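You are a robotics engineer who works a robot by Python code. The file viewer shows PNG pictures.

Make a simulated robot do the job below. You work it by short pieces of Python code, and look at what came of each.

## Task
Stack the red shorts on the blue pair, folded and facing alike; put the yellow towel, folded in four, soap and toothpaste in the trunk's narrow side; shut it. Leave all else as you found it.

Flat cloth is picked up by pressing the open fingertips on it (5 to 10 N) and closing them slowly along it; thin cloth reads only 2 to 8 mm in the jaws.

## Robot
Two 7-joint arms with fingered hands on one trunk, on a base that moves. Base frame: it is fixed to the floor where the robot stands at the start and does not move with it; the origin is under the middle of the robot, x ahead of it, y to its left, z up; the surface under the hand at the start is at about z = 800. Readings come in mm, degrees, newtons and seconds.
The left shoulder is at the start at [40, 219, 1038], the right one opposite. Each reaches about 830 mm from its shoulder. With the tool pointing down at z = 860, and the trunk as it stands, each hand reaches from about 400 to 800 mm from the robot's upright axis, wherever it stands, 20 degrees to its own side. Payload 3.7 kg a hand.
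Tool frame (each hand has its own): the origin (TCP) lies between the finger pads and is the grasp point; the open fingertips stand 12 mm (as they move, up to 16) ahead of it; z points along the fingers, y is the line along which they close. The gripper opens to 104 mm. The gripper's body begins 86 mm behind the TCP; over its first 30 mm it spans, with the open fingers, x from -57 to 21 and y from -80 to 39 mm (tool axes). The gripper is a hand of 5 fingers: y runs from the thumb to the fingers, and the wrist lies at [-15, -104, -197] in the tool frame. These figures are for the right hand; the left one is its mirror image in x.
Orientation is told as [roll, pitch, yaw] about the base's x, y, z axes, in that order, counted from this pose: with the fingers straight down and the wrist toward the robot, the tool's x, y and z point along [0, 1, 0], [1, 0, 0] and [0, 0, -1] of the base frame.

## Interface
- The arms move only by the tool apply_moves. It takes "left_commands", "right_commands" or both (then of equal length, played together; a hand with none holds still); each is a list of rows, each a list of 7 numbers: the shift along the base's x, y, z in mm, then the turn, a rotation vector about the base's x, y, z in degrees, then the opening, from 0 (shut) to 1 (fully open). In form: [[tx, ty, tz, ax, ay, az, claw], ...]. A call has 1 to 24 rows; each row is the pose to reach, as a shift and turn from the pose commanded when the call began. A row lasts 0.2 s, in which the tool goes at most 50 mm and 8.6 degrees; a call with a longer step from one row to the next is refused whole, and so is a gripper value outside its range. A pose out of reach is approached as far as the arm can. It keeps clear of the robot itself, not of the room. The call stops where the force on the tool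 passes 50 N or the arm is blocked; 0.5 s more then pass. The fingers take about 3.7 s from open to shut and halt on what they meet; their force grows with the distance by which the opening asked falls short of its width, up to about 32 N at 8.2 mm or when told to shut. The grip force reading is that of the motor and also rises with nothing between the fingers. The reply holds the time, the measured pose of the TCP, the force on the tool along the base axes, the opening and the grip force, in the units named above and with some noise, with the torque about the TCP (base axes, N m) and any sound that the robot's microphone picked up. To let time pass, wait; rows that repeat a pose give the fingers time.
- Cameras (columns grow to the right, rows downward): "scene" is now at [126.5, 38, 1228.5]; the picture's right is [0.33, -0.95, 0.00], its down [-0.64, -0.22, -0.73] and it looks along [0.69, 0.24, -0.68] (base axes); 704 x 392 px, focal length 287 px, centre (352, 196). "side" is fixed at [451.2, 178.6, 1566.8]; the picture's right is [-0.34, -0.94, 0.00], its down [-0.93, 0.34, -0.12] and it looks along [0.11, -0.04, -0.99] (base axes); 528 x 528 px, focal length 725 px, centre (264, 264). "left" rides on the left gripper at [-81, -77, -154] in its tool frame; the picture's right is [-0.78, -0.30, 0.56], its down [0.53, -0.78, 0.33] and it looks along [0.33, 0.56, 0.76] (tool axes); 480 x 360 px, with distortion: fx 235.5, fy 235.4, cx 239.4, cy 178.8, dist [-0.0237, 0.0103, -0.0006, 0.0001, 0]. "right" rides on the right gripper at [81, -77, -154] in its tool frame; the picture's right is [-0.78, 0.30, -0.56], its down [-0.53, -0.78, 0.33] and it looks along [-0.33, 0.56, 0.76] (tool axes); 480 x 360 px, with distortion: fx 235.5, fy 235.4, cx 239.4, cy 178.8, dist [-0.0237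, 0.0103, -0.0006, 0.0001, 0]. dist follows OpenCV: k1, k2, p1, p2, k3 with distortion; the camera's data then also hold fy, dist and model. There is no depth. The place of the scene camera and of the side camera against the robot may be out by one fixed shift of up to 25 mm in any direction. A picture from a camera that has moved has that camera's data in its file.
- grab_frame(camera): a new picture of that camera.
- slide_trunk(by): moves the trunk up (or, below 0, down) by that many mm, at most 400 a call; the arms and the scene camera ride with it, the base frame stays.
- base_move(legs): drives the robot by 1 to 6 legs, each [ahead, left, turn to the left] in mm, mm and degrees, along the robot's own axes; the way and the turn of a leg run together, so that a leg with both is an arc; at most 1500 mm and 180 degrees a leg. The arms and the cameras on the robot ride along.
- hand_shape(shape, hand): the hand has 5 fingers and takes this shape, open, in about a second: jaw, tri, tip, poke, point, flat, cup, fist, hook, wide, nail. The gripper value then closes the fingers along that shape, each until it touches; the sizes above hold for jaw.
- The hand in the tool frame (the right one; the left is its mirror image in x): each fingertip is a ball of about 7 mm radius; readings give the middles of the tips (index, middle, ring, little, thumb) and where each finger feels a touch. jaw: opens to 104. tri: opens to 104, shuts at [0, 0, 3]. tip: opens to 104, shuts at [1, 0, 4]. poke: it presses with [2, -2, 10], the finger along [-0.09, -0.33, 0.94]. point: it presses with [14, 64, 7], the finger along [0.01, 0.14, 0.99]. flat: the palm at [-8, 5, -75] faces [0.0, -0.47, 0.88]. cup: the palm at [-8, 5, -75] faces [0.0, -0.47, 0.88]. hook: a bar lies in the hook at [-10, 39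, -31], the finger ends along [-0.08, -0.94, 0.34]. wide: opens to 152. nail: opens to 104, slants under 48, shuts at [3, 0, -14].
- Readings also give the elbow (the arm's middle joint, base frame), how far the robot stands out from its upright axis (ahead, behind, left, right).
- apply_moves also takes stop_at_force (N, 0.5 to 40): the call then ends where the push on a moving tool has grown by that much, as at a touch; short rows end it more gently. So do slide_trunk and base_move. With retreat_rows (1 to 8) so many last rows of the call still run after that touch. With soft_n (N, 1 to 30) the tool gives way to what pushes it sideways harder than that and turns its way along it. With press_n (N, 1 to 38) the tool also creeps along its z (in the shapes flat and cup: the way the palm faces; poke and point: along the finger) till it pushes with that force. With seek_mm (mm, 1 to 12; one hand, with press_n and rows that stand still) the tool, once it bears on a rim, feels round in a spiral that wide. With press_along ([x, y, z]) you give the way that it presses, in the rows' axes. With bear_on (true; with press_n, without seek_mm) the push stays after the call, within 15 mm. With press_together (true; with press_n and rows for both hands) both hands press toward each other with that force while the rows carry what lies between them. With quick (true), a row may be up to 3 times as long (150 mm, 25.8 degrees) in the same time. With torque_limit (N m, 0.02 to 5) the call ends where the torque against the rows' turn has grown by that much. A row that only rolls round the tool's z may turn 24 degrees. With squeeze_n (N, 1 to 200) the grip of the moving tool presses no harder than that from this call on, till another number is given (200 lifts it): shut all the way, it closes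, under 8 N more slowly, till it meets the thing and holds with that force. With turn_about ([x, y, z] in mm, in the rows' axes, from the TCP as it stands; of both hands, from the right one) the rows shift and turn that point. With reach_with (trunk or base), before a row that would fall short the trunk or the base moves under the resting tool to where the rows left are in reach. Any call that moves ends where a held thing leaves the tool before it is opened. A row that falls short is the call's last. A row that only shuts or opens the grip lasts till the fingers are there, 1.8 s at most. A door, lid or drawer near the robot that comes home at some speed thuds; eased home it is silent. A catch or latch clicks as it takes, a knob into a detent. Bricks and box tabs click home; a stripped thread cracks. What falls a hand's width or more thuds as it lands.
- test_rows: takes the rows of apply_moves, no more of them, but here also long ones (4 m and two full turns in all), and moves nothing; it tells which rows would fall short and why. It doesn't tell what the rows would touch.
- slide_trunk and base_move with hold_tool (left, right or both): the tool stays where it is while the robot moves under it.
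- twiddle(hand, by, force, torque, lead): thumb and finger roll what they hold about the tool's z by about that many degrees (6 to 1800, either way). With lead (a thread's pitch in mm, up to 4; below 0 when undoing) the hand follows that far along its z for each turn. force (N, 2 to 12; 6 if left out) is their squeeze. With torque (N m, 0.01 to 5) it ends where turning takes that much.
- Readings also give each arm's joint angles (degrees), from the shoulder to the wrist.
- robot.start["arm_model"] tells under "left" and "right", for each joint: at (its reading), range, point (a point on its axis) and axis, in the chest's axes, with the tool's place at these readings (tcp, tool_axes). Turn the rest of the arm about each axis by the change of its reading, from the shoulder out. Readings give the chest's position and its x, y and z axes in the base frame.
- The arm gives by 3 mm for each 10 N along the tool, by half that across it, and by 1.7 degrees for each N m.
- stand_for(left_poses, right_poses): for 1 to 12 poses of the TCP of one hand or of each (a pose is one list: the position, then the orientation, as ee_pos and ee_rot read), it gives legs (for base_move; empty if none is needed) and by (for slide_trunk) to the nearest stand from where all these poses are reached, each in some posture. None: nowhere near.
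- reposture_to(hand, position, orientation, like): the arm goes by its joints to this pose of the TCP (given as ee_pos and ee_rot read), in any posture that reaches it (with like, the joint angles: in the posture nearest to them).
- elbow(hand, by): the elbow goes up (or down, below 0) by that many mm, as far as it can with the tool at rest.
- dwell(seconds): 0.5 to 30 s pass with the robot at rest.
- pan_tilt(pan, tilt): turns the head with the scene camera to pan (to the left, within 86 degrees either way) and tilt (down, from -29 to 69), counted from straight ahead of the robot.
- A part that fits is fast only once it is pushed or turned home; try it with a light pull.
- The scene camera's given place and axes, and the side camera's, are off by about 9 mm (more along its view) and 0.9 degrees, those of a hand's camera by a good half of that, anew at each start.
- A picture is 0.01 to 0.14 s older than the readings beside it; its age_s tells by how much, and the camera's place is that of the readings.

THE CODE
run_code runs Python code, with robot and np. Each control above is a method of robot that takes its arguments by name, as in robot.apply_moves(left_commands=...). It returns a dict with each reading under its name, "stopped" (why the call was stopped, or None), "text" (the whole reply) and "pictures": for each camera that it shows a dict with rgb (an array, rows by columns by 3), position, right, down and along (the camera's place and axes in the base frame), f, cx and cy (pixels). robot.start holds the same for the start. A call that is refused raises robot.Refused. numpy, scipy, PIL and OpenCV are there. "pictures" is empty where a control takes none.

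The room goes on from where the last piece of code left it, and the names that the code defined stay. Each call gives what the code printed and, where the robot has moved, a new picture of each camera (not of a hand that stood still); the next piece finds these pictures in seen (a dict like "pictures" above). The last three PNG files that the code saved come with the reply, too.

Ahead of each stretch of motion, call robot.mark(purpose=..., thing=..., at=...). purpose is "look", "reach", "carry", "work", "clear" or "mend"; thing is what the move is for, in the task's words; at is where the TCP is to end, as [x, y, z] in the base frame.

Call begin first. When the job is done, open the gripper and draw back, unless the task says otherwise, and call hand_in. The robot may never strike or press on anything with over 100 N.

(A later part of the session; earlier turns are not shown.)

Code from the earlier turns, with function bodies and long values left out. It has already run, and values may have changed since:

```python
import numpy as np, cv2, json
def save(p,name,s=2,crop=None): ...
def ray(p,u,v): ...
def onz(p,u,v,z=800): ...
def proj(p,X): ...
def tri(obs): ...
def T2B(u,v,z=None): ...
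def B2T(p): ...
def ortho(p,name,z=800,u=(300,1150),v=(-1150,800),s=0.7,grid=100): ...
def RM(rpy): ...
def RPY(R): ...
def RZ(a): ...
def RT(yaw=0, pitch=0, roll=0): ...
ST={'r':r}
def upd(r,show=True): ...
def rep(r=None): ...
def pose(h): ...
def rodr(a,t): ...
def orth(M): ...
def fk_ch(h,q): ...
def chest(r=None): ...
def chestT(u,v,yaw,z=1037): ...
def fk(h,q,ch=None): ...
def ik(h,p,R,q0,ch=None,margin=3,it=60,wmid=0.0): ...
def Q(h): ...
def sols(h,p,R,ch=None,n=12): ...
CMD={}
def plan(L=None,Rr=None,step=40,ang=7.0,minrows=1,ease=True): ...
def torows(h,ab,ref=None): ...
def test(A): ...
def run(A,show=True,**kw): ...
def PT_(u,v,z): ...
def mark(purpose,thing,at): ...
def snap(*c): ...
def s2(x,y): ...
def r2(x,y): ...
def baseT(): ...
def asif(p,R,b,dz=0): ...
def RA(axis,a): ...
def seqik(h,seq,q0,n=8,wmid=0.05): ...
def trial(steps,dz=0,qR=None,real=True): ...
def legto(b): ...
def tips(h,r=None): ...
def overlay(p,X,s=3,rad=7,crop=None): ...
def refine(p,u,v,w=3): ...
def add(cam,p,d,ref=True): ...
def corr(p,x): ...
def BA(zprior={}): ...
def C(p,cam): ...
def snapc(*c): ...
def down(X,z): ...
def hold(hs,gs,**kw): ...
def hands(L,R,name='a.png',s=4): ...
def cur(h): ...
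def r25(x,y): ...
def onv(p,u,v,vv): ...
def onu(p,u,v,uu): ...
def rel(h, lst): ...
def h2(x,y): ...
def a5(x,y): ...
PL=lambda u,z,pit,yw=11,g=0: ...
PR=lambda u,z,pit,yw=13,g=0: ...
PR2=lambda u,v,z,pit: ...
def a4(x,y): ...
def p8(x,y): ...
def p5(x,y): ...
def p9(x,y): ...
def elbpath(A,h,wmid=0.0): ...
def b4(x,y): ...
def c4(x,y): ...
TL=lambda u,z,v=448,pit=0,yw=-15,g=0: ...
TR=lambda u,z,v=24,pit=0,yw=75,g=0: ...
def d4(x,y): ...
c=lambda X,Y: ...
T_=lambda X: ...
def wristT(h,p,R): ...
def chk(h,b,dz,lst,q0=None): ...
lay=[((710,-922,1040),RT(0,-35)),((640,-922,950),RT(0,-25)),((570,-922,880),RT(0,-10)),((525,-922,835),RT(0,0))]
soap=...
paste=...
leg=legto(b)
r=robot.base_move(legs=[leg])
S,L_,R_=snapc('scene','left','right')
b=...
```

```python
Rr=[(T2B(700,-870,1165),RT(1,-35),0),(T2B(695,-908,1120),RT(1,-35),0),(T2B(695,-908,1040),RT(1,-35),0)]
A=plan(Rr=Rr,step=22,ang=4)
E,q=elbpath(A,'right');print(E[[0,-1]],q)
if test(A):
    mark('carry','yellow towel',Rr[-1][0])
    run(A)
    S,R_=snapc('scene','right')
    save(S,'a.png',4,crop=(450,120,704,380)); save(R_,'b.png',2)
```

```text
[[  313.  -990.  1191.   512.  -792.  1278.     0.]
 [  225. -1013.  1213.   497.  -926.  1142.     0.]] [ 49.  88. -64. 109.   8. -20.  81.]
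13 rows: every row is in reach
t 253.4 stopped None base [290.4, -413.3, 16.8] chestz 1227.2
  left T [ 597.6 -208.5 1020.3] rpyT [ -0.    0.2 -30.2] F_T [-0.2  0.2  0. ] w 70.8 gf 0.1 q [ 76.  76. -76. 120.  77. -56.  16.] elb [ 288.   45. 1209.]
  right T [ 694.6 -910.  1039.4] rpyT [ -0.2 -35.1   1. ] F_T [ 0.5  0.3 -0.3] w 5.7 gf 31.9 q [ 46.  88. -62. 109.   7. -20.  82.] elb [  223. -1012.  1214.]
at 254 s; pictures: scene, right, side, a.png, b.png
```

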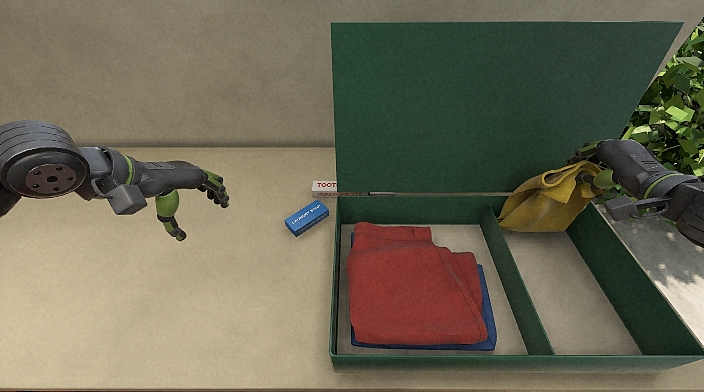

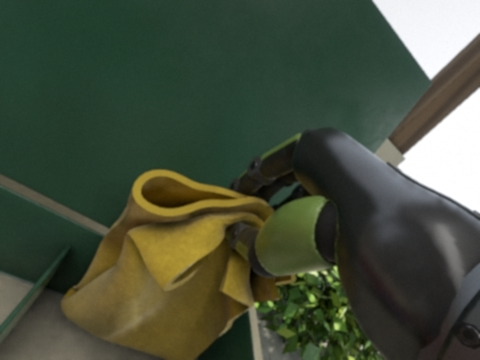

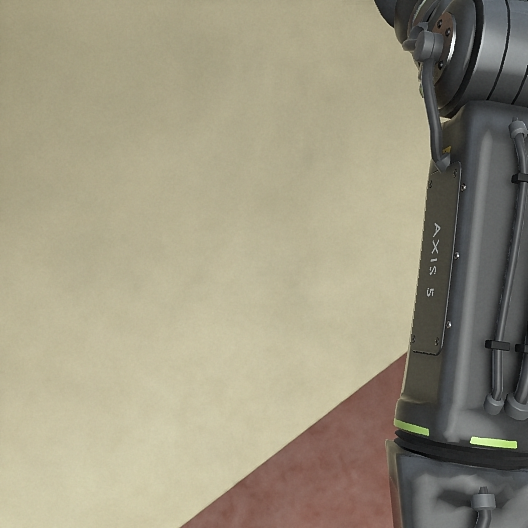

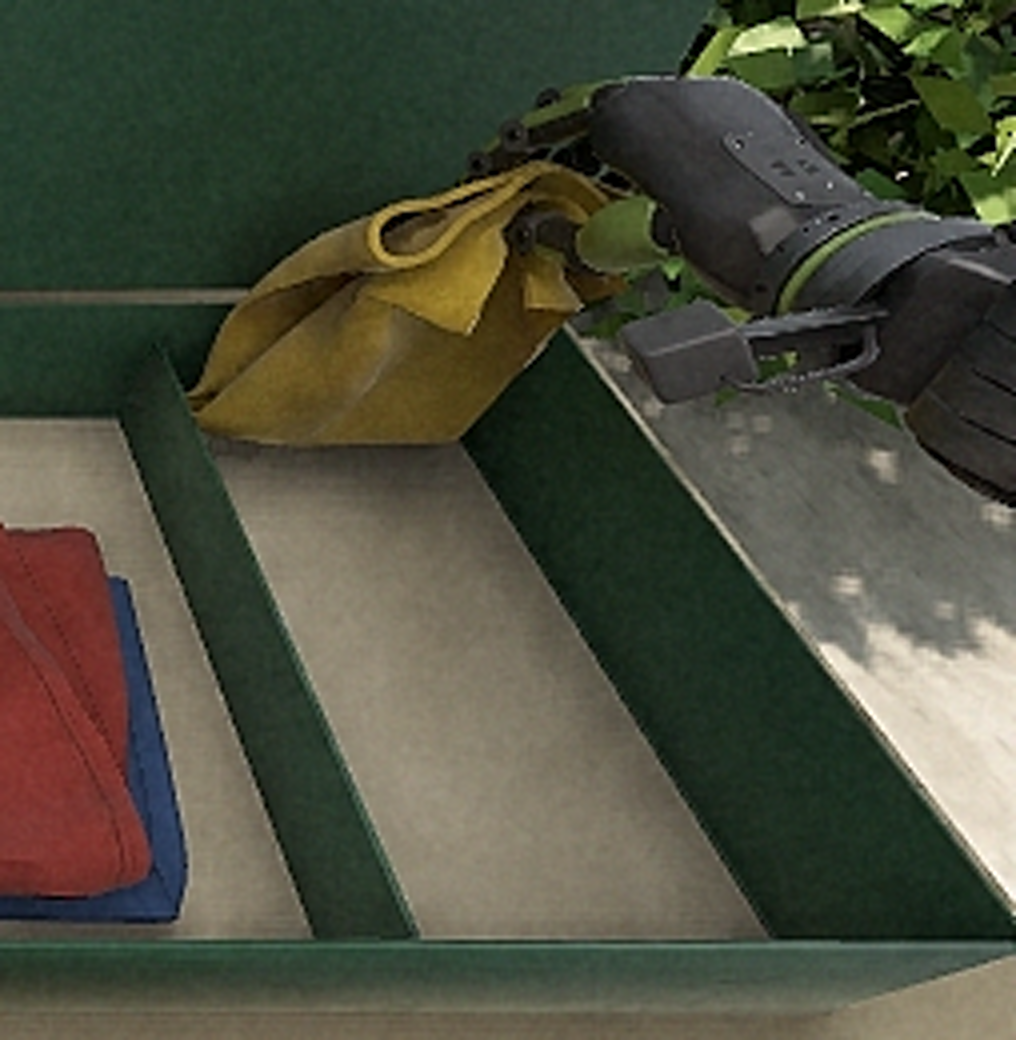

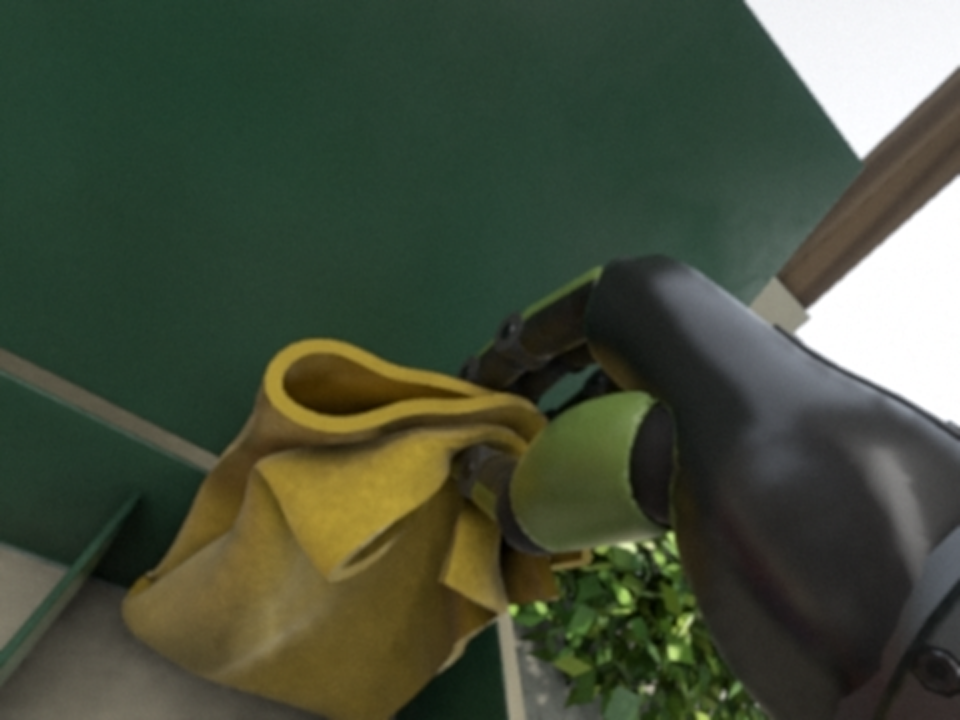

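```python
cc=lambda X,Y:(450+X/4-0.5,120+Y/4-0.5)
print(T_(tri([(S,*cc(192,412)),(R_,*h2(123,608))])[0]), T_(onz(S,*cc(455,442),820)))
Rr=[(T2B(690,-910,1012),RT(1,-35),0),(T2B(660,-911,975),RT(1,-34),0),(T2B(612,-912,928),RT(1,-30),0),(T2B(585,-913,900),RT(1,-27),0)]
A=plan(Rr=Rr,step=16,ang=3)
E,q=elbpath(A,'right');print(E[[0,-1]],q)
if test(A):
    mark('carry','yellow towel',Rr[-1][0])
    run(A)
    S,R_=snapc('scene','right')
    save(S,'a.png',4,crop=(450,120,704,380)); save(R_,'b.png',2)
```

```text
[ 732. -842.  837.] [  726. -1011.   820.]
[[  226. -1014.  1210.   496.  -928.  1133.     0.]
 [  203. -1016.  1226.   403.  -931.  1028.     0.]] [ 28.  93. -72. 113. -44. -27. 131.]
13 rows: every row is in reach
t 257.2 stopped None base [290.4, -413.3, 16.8] chestz 1227.2
  left T [ 597.6 -208.5 1020.2] rpyT [ -0.    0.2 -30.2] F_T [-0.3  0.1  0. ] w 70.8 gf 0.1 q [ 76.  76. -76. 120.  78. -56.  16.] elb [ 288.   45. 1209.]
  right T [ 584.9 -912.8  899.8] rpyT [  0.3 -26.7   0.9] F_T [0.2 0.1 0.2] w 5.4 gf 31.7 q [ 27.  93. -72. 113. -44. -26. 132.] elb [  202. -1013.  1228.]
at 257 s; pictures: scene, right, side, a.png, b.png
```

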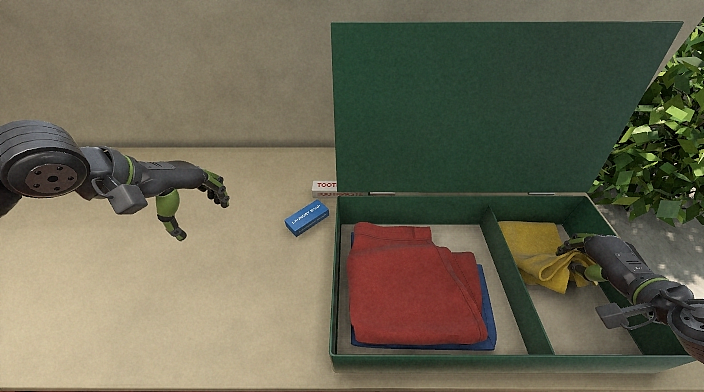

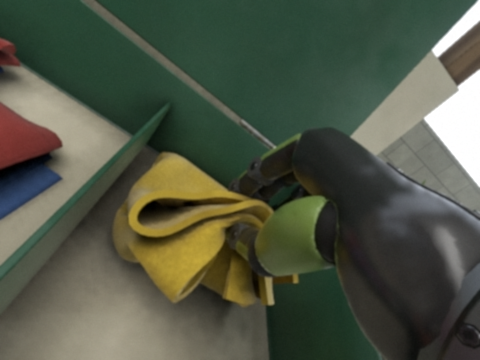

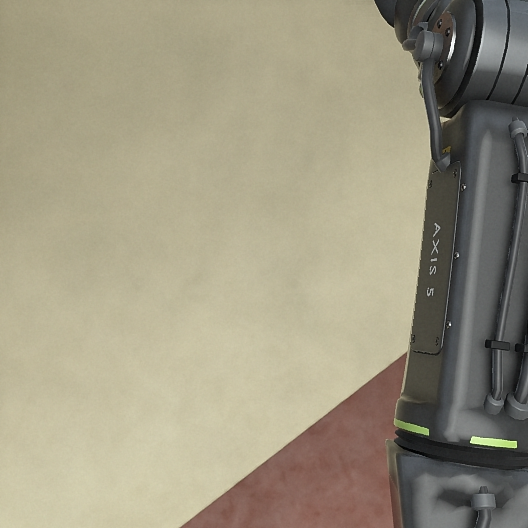

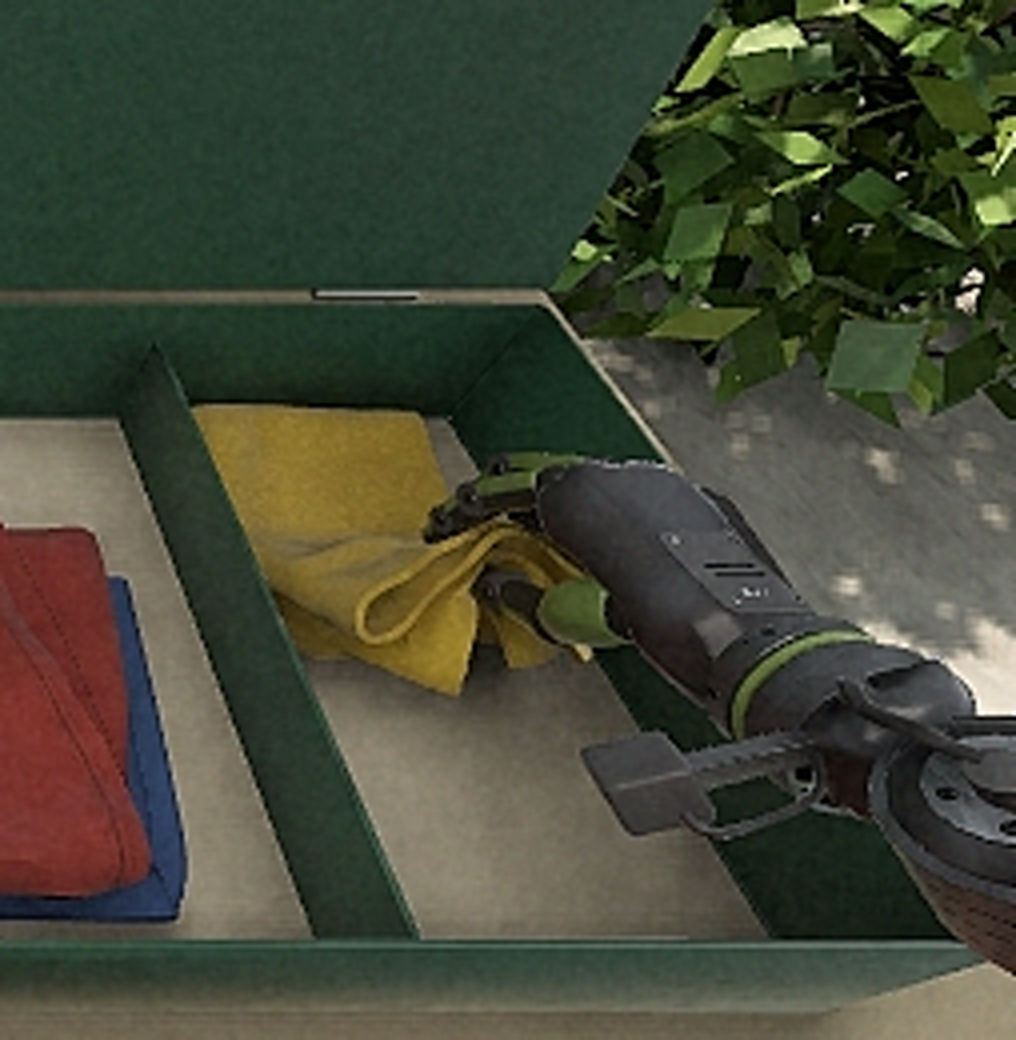

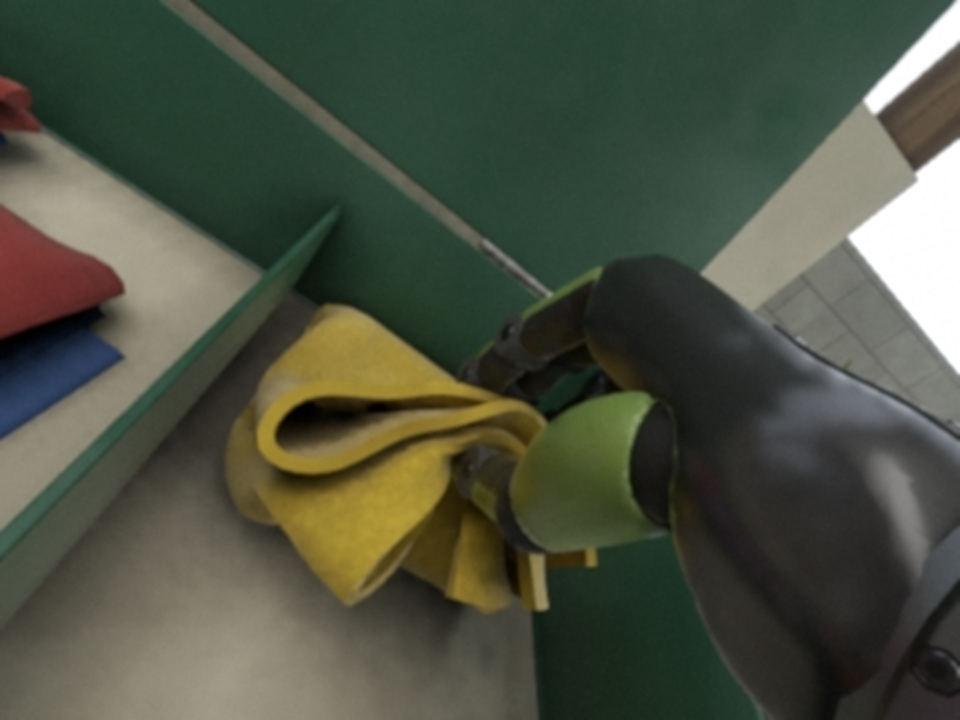

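```python
print('fold end',T_(onz(S,*cc(200,406),822)),T_(onz(S,*cc(415,411),822)), 'left corner',T_(onz(R_,*h2(332,306),822)))
for nm,(a,b) in {'corner':((458,695),(350,603)),'corner2':((510,667),(447,597)),'loop':((362,630),(262,450)),'corner3':((588,660),(545,610))}.items():
    X,e=tri([(S,*cc(*a)),(R_,*h2(*b))]);print(nm,T_(X),e)
print('belly',T_(onz(R_,*h2(228,470),815)),T_(onz(R_,*h2(250,520),812)),T_(onz(S,*cc(310,660),810)))
print(tips('right'))
```

```text
fold end [ 752. -859.  822.] [ 749. -996.  822.] left corner [ 745. -846.  822.]
corner [ 539. -898.  861.] [0.2, 0.6]
corner2 [ 556. -935.  858.] [0.5, 1.3]
loop [ 561. -851.  880.] [1.1, 4.1]
corner3 [ 540. -944.  897.] [1.9, 4.5]
belly [ 598. -847.  815.] [ 583. -866.  812.] [ 583. -866.  810.]
[[ 835.5 -690.9  901.4]
 [ 843.2 -707.7  902.7]
 [ 839.5 -728.1  902.3]
 [ 838.7 -744.1  913.8]
 [ 820.9 -706.7  896.1]]
at 257 s; pictures: none, as the robot has not moved
```

```python
Rr=[(T2B(548,-914,892),RT(1,-25),0),(T2B(528,-915,872),RT(1,-21),0),(T2B(531,-915,850),RT(1,-17),0),(T2B(536,-915,836),RT(1,-15),0)]
A=plan(Rr=Rr,step=12,ang=3)
E,q=elbpath(A,'right');print(E[[0,-1]],q)
if test(A):
    mark('carry','yellow towel',Rr[-1][0])
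    run(A,stop_at_force=8)
    S,R_=snapc('scene','right')
    save(S,'a.png',4,crop=(450,120,704,380)); save(R_,'b.png',2)
```

```text
[[  201. -1016.  1230.   398.  -932.  1030.     0.]
 [  206. -1016.  1217.   384.  -933.  1000.     0.]] [ 23.  91. -73. 111. -33. -23. 121.]
10 rows: every row is in reach
t 261.9 stopped None base [290.4, -413.3, 16.8] chestz 1227.4
  left T [ 597.2 -208.3 1020.4] rpyT [ -0.    0.2 -30.2] F_T [-0.1  0.   0. ] w 70.8 gf 0.1 q [ 76.  76. -76. 120.  78. -56.  16.] elb [ 288.   45. 1209.]
  right T [ 535.6 -914.5  837.3] rpyT [ -0.  -15.4   0.9] F_T [-1.2 -0.5  2.6] w 4.8 gf 31.8 q [ 22.  92. -73. 112. -35. -23. 123.] elb [  205. -1013.  1220.]
at 262 s; pictures: scene, right, side, a.png, b.png
```

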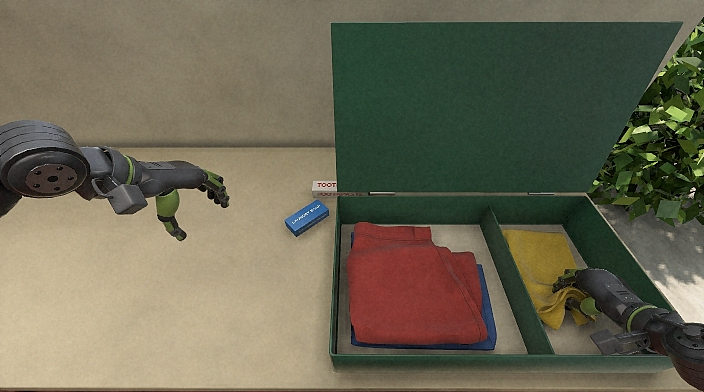

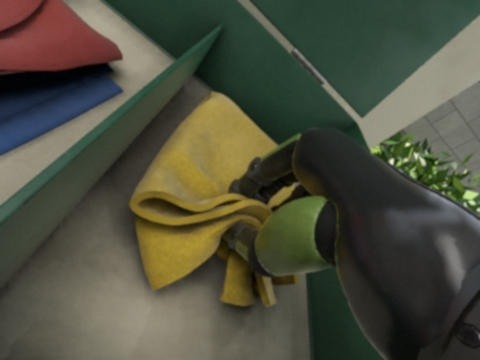

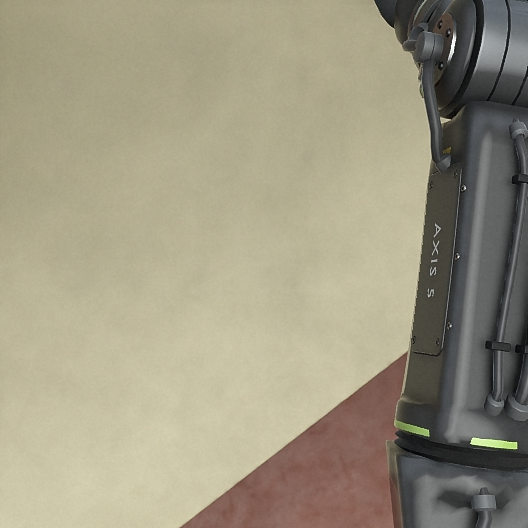

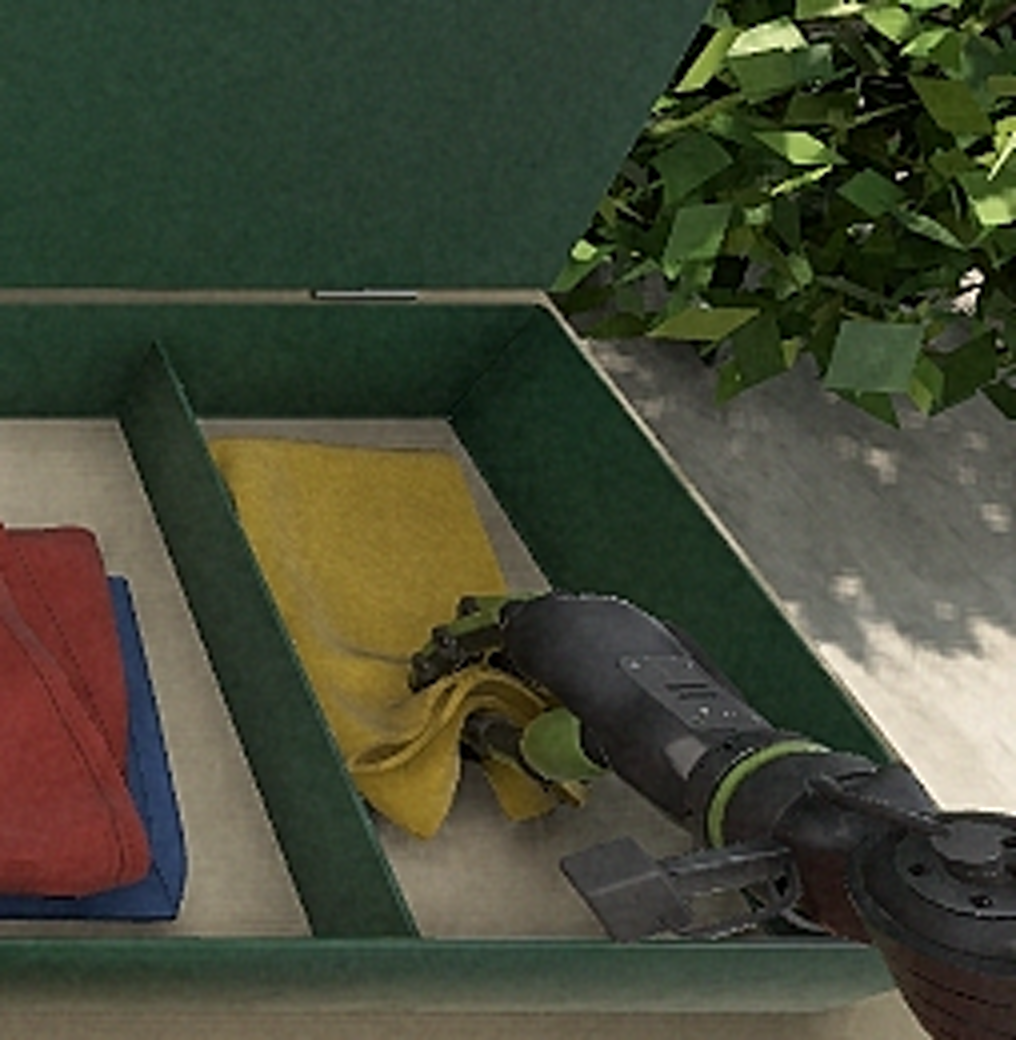

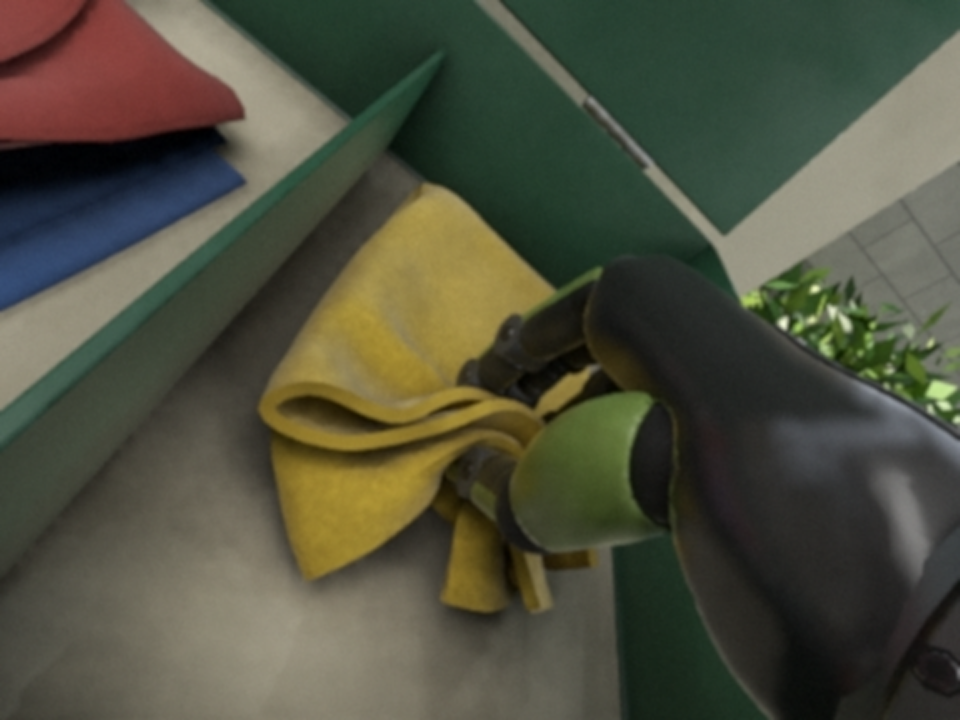

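```python
mark('clear','yellow towel',T2B(530,-915,846))
A=plan(Rr=[(T2B(534,-915,843),RT(1,-13),0.3),(T2B(528,-915,848),RT(1,-10),0.62)],minrows=11,ease=False)
run(A)
S,R_=snapc('scene','right')
save(S,'a.png',4,crop=(450,120,704,380)); save(R_,'b.png',2)
```

```text
t 264.3 stopped None base [290.4, -413.3, 16.8] chestz 1227.4
  left T [ 597.5 -208.5 1020.3] rpyT [ -0.    0.2 -30.2] F_T [-0.3  0.1  0.1] w 70.8 gf 0.1 q [ 76.  76. -76. 120.  78. -56.  16.] elb [ 288.   45. 1209.]
  right T [ 528.5 -915.2  847.5] rpyT [-0.1 -9.8  1.1] F_T [-0.3 -0.2  0. ] w 62.7 gf 0.1 q [ 22.  94. -69. 114. -12. -20. 102.] elb [  201. -1014.  1233.]
at 264 s; pictures: scene, right, side, a.png, b.png
```

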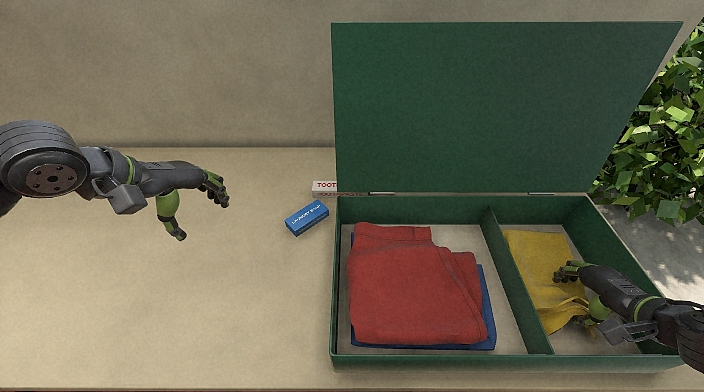

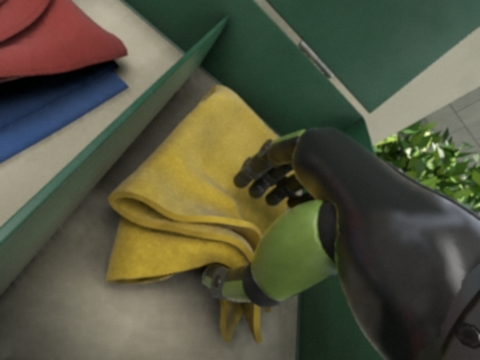

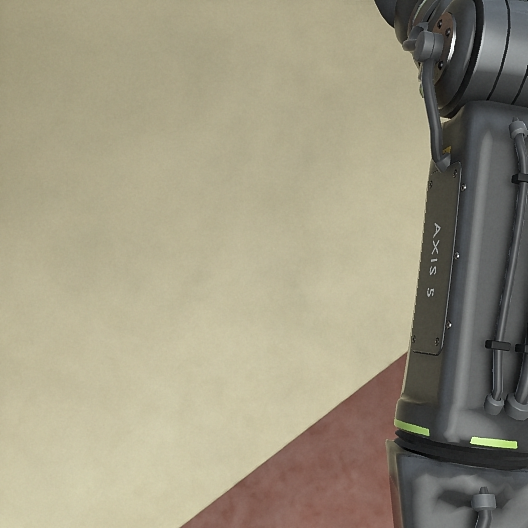

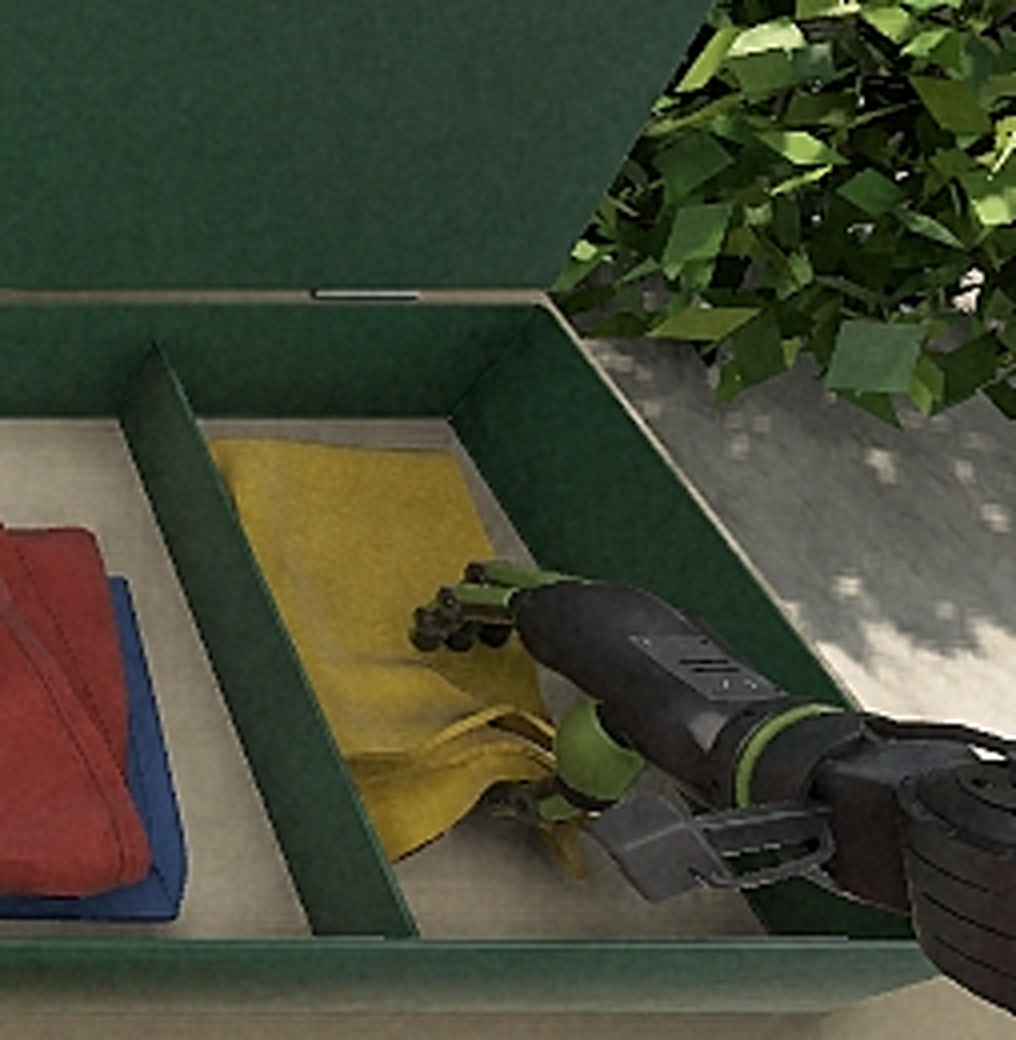

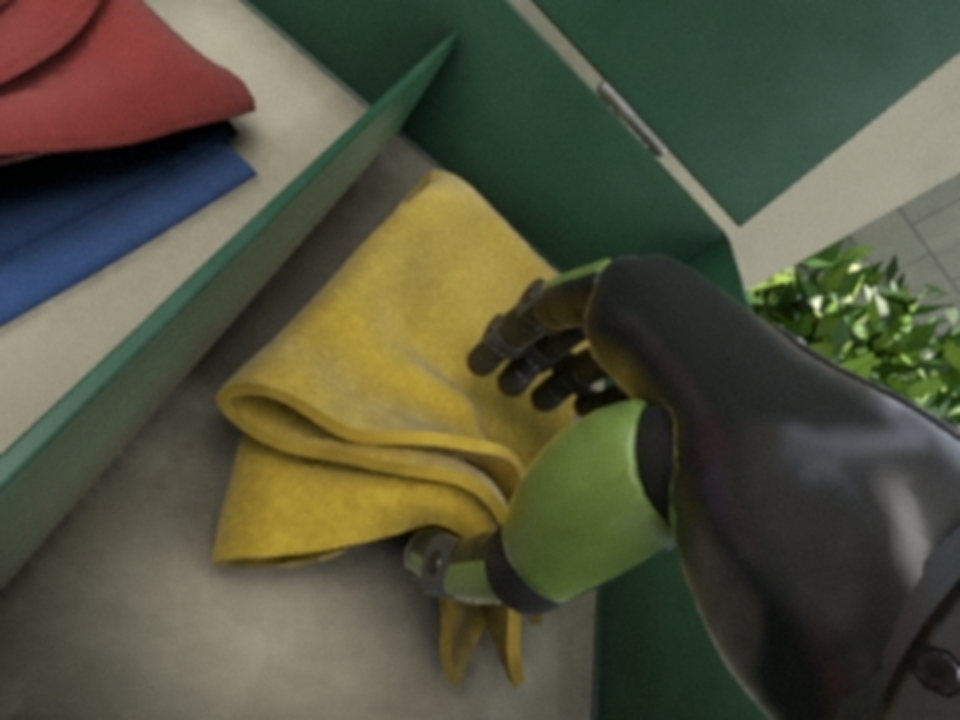

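```python
mark('clear','yellow towel',T2B(505,-912,915))
A=plan(Rr=[(T2B(507,-915,851),RT(1,-2),0.68),(T2B(502,-915,872),RT(1,0),0.68),(T2B(505,-912,915),RT(1,0),0.62)],step=13,ang=4)
if test(A):
    run(A,stop_at_force=8)
    S,R_=snapc('scene','right')
    save(S,'a.png',4,crop=(450,120,704,380)); save(R_,'b.png',2)
```

```text
9 rows: every row is in reach
t 268.9 stopped None base [290.4, -413.3, 16.8] chestz 1227.7
  left T [ 597.4 -208.4 1020.3] rpyT [ -0.    0.2 -30.2] F_T [-0.1  0.   0.2] w 70.8 gf 0.1 q [ 76.  76. -76. 120.  77. -56.  16.] elb [ 288.   45. 1209.]
  right T [ 504.4 -912.3  913.5] rpyT [ 0.2 -0.2  1. ] F_T [ 0.   0.5 -0.3] w 64.5 gf 0.1 q [ 15. 106. -53. 122.  40. -20.  62.] elb [  189. -1005.  1302.]
at 269 s; pictures: scene, right, side, a.png, b.png
```

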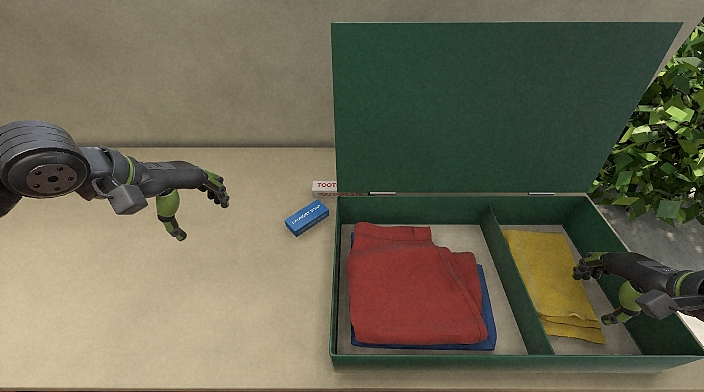

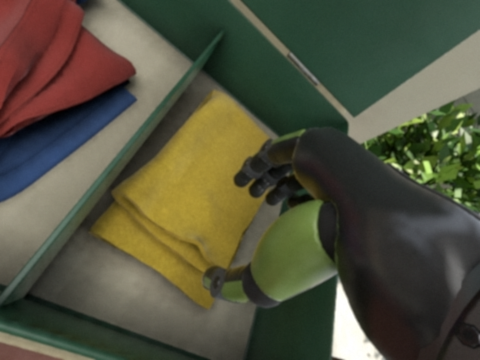

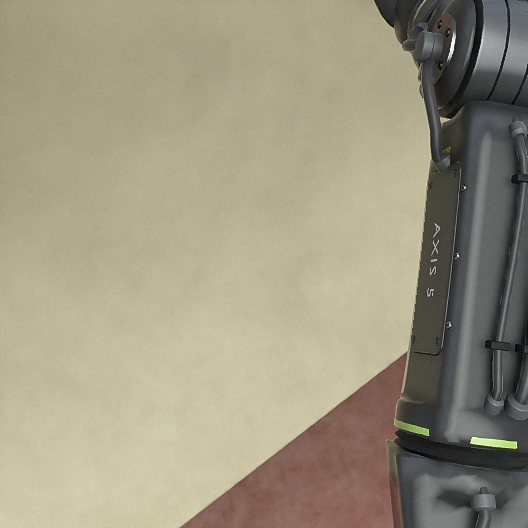

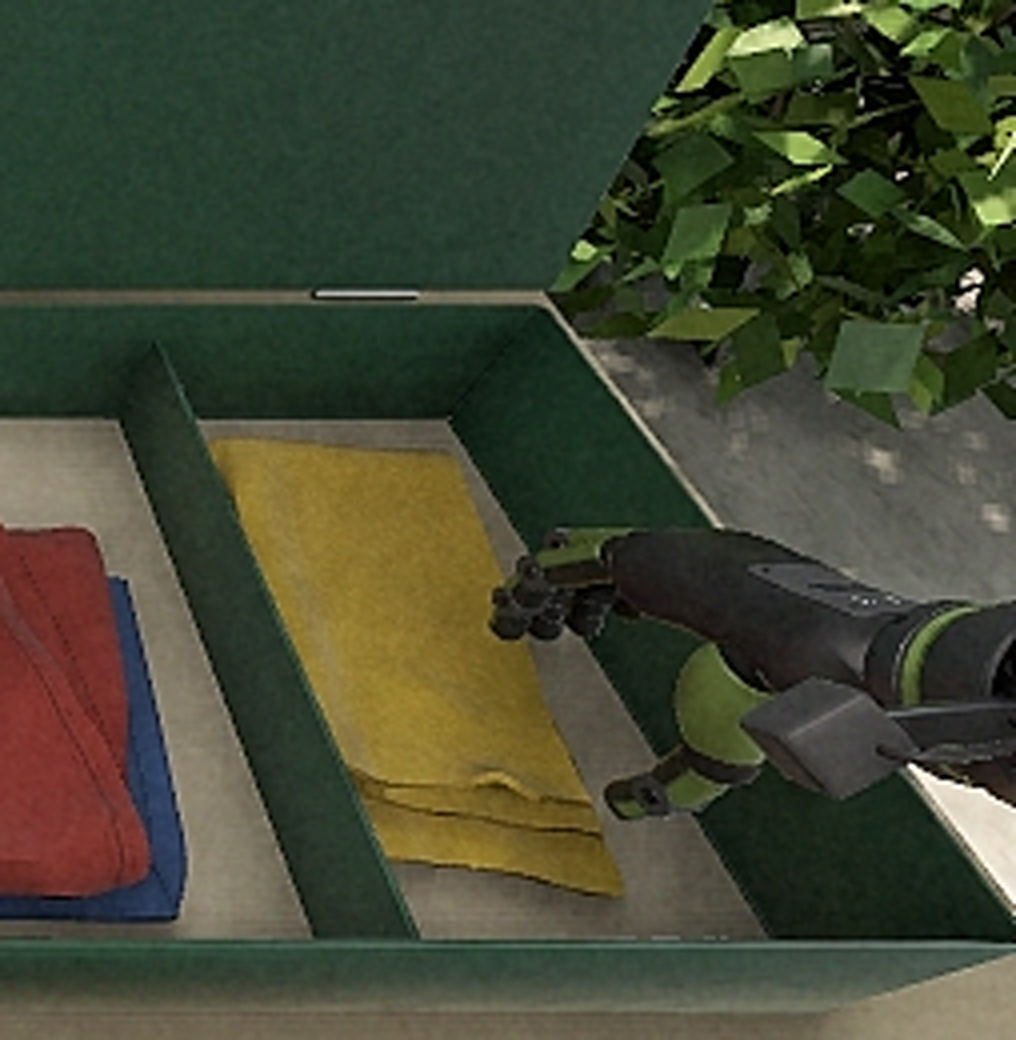

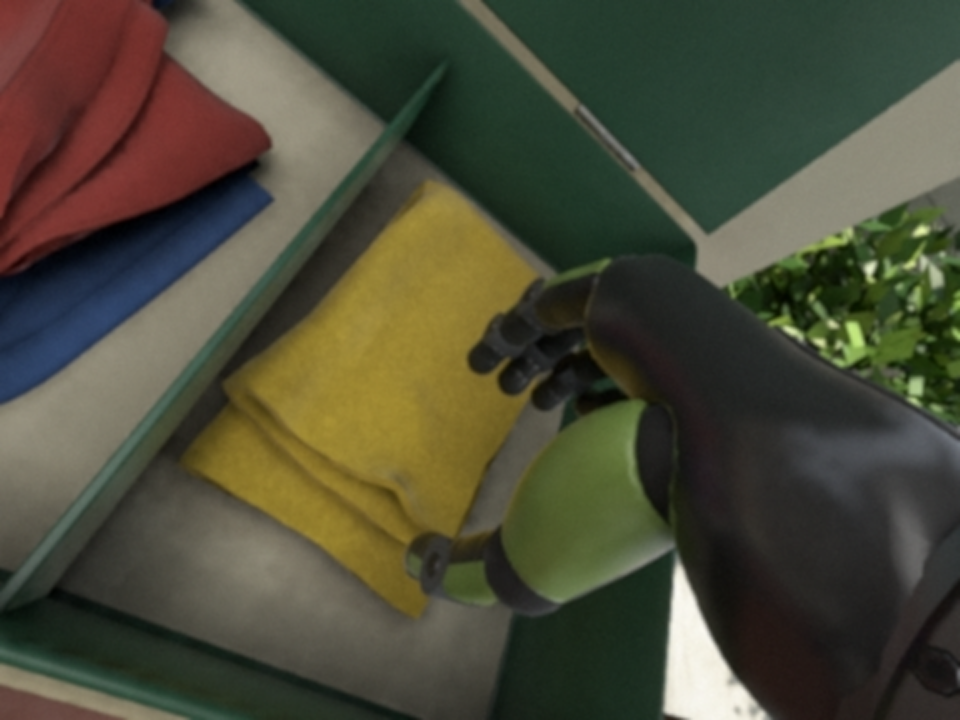

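```python
for nm,(a,b) in {'under right':((622,895),(420,617)),'bump':((492,775),(403,482))}.items():
    X,e=tri([(S,*cc(*a)),(R_,*h2(*b))]);print(nm,T_(X),e)
print('under end',[T_(onz(R_,*h2(*p),811)) for p in [(180,462),(310,540),(420,617)]],[T_(onz(S,*cc(*p),811)) for p in [(390,858),(500,866),(622,895)]])
print('3rd layer',[T_(onz(R_,*h2(*p),816)) for p in [(228,398),(320,475),(410,540)]],[T_(onz(S,*cc(*p),816)) for p in [(370,795),(500,820),(602,833)]])
print('top layer',[T_(onz(R_,*h2(*p),821)) for p in [(222,382),(320,455),(425,530)]],[T_(onz(S,*cc(*p),821)) for p in [(355,770),(450,785),(590,801)]])
print('fold',[T_(onz(R_,*h2(*p),820)) for p in [(430,182),(535,275)]],[T_(onz(S,*cc(*p),820)) for p in [(215,438),(452,455)]])
print('right edge',[T_(onz(S,*cc(*p),818)) for p in [(452,455),(495,565),(535,680),(590,801)]])
print('left edge',[T_(onz(R_,*h2(*p),818)) for p in [(420,190),(370,245),(305,318),(222,382)]])
ortho(R_,'a.png',z=817,u=(400,780),v=(-1060,-790),s=2.5,grid=50)
ortho(S,'b.png',z=817,u=(400,780),v=(-1060,-790),s=2.5,grid=50)
```

```text
under right [ 462. -968.  809.] [1.7, 2.4]
bump [ 517. -928.  817.] [0.5, 0.9]
under end [array([ 476., -830.,  811.]), array([ 470., -898.,  811.]), array([ 460., -969.,  811.])] [array([ 479., -862.,  811.]), array([ 476., -914.,  811.]), array([ 463., -965.,  811.])]
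3rd layer [array([ 509., -830.,  816.]), array([ 498., -886.,  816.]), array([ 491., -945.,  816.])] [array([ 508., -862.,  816.]), array([ 496., -921.,  816.]), array([ 490., -968.,  816.])]
top layer [array([ 513., -824.,  821.]), array([ 506., -880.,  821.]), array([ 498., -949.,  821.])] [array([ 518., -857.,  821.]), array([ 511., -901.,  821.]), array([ 504., -967.,  821.])]
fold [array([ 719., -852.,  820.]), array([ 715., -960.,  820.])] [array([ 728., -861.,  820.]), array([  716., -1004.,   820.])]
right edge [array([  718., -1006.,   818.]), array([ 639., -992.,  818.]), array([ 569., -977.,  818.]), array([ 505., -969.,  818.])]
left edge [array([ 708., -849.,  818.]), array([ 637., -843.,  818.]), array([ 568., -837.,  818.]), array([ 514., -823.,  818.])]
at 269 s; pictures: a.png, b.png
```

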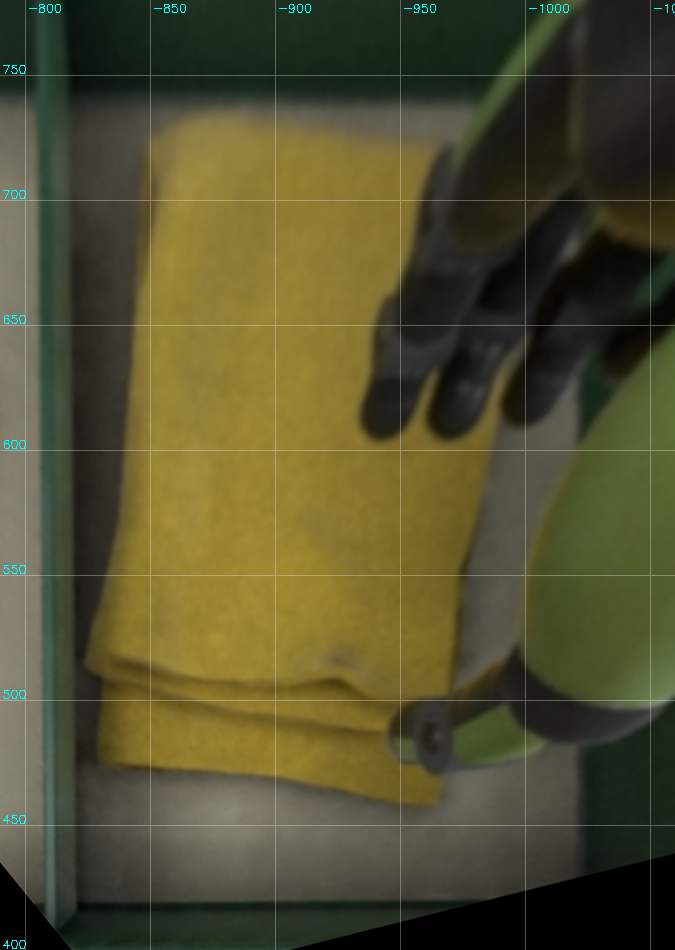

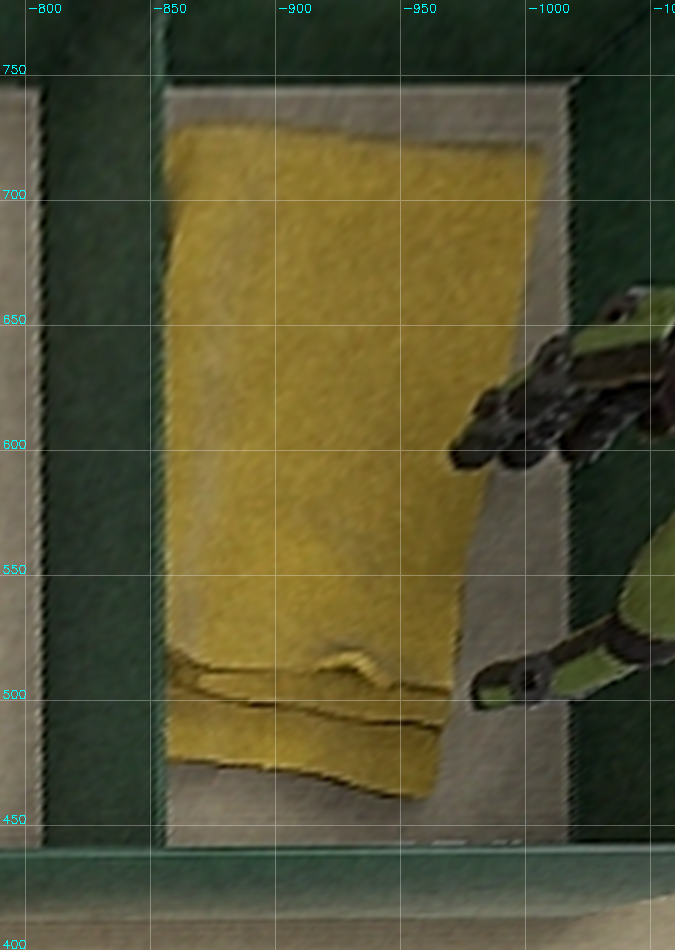

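```python
S0t,R0t=S,R_
mark('work','yellow towel',T2B(494,-902,833))
A=plan(Rr=[(T2B(520,-904,875),RT(1,8),0.3),(T2B(524,-902,840),RT(1,12),0.1)],step=9,ang=3,minrows=10)
if test(A):
    run(A,show=False); f0=np.array(ST['r']['right_force']); rep()
    r=robot.apply_moves(right_commands=rel('right',[(0,0,0,.1)]*6),press_n=1.5,press_along=[0,0,-1]);ST['r']=r;CMD.pop('right',None);rep()
    print([T_(t) for t in tips('right')]); print([l for l in r['text'].split('\n') if 'touch' in l or 'mean' in l])
    S,R_=snapc('scene','right')
    save(S,'a.png',4,crop=(450,120,704,380)); save(R_,'b.png',2)
```

```text
10 rows: every row is in reach
t 271.4 stopped None base [290.4, -413.3, 16.8] chestz 1227.7
  left T [ 597.4 -208.4 1020.3] rpyT [ -0.    0.2 -30.2] F_T [-0.1  0.1  0.2] w 70.8 gf 0.0 q [ 76.  76. -76. 120.  77. -56.  16.] elb [ 288.   45. 1209.]
  right T [ 524.5 -901.6  840.2] rpyT [-0.2 12.   0.9] F_T [ 0.2  0.  -0.2] w 12.6 gf 14.5 q [  7.  84. -36. 109.  58. -43.  33.] elb [  217. -1011.  1186.]
t 272.9 stopped None base [290.4, -413.3, 16.8] chestz 1227.7
  left T [ 597.4 -208.4 1020.3] rpyT [ -0.    0.2 -30.2] F_T [-0.1  0.   0. ] w 70.8 gf 0.0 q [ 76.  76. -76. 120.  77. -56.  16.] elb [ 288.   45. 1209.]
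  right T [ 524.7 -901.4  836.7] rpyT [-0.3 12.   0.9] F_T [ 0.4 -0.   0. ] w 9.3 gf 0.1 q [  7.  84. -36. 109.  58. -43.  33.] elb [  217. -1010.  1183.]
[array([ 536., -896.,  831.]), array([ 537., -912.,  830.]), array([ 538., -929.,  833.]), array([ 542., -944.,  845.]), array([ 511., -903.,  837.])]
['left_mean force: [-0.15, 0.03, 0.03]', 'right_mean force: [0.25, -0.09, -0.05]']
at 273 s; pictures: scene, right, side, a.png, b.png
```

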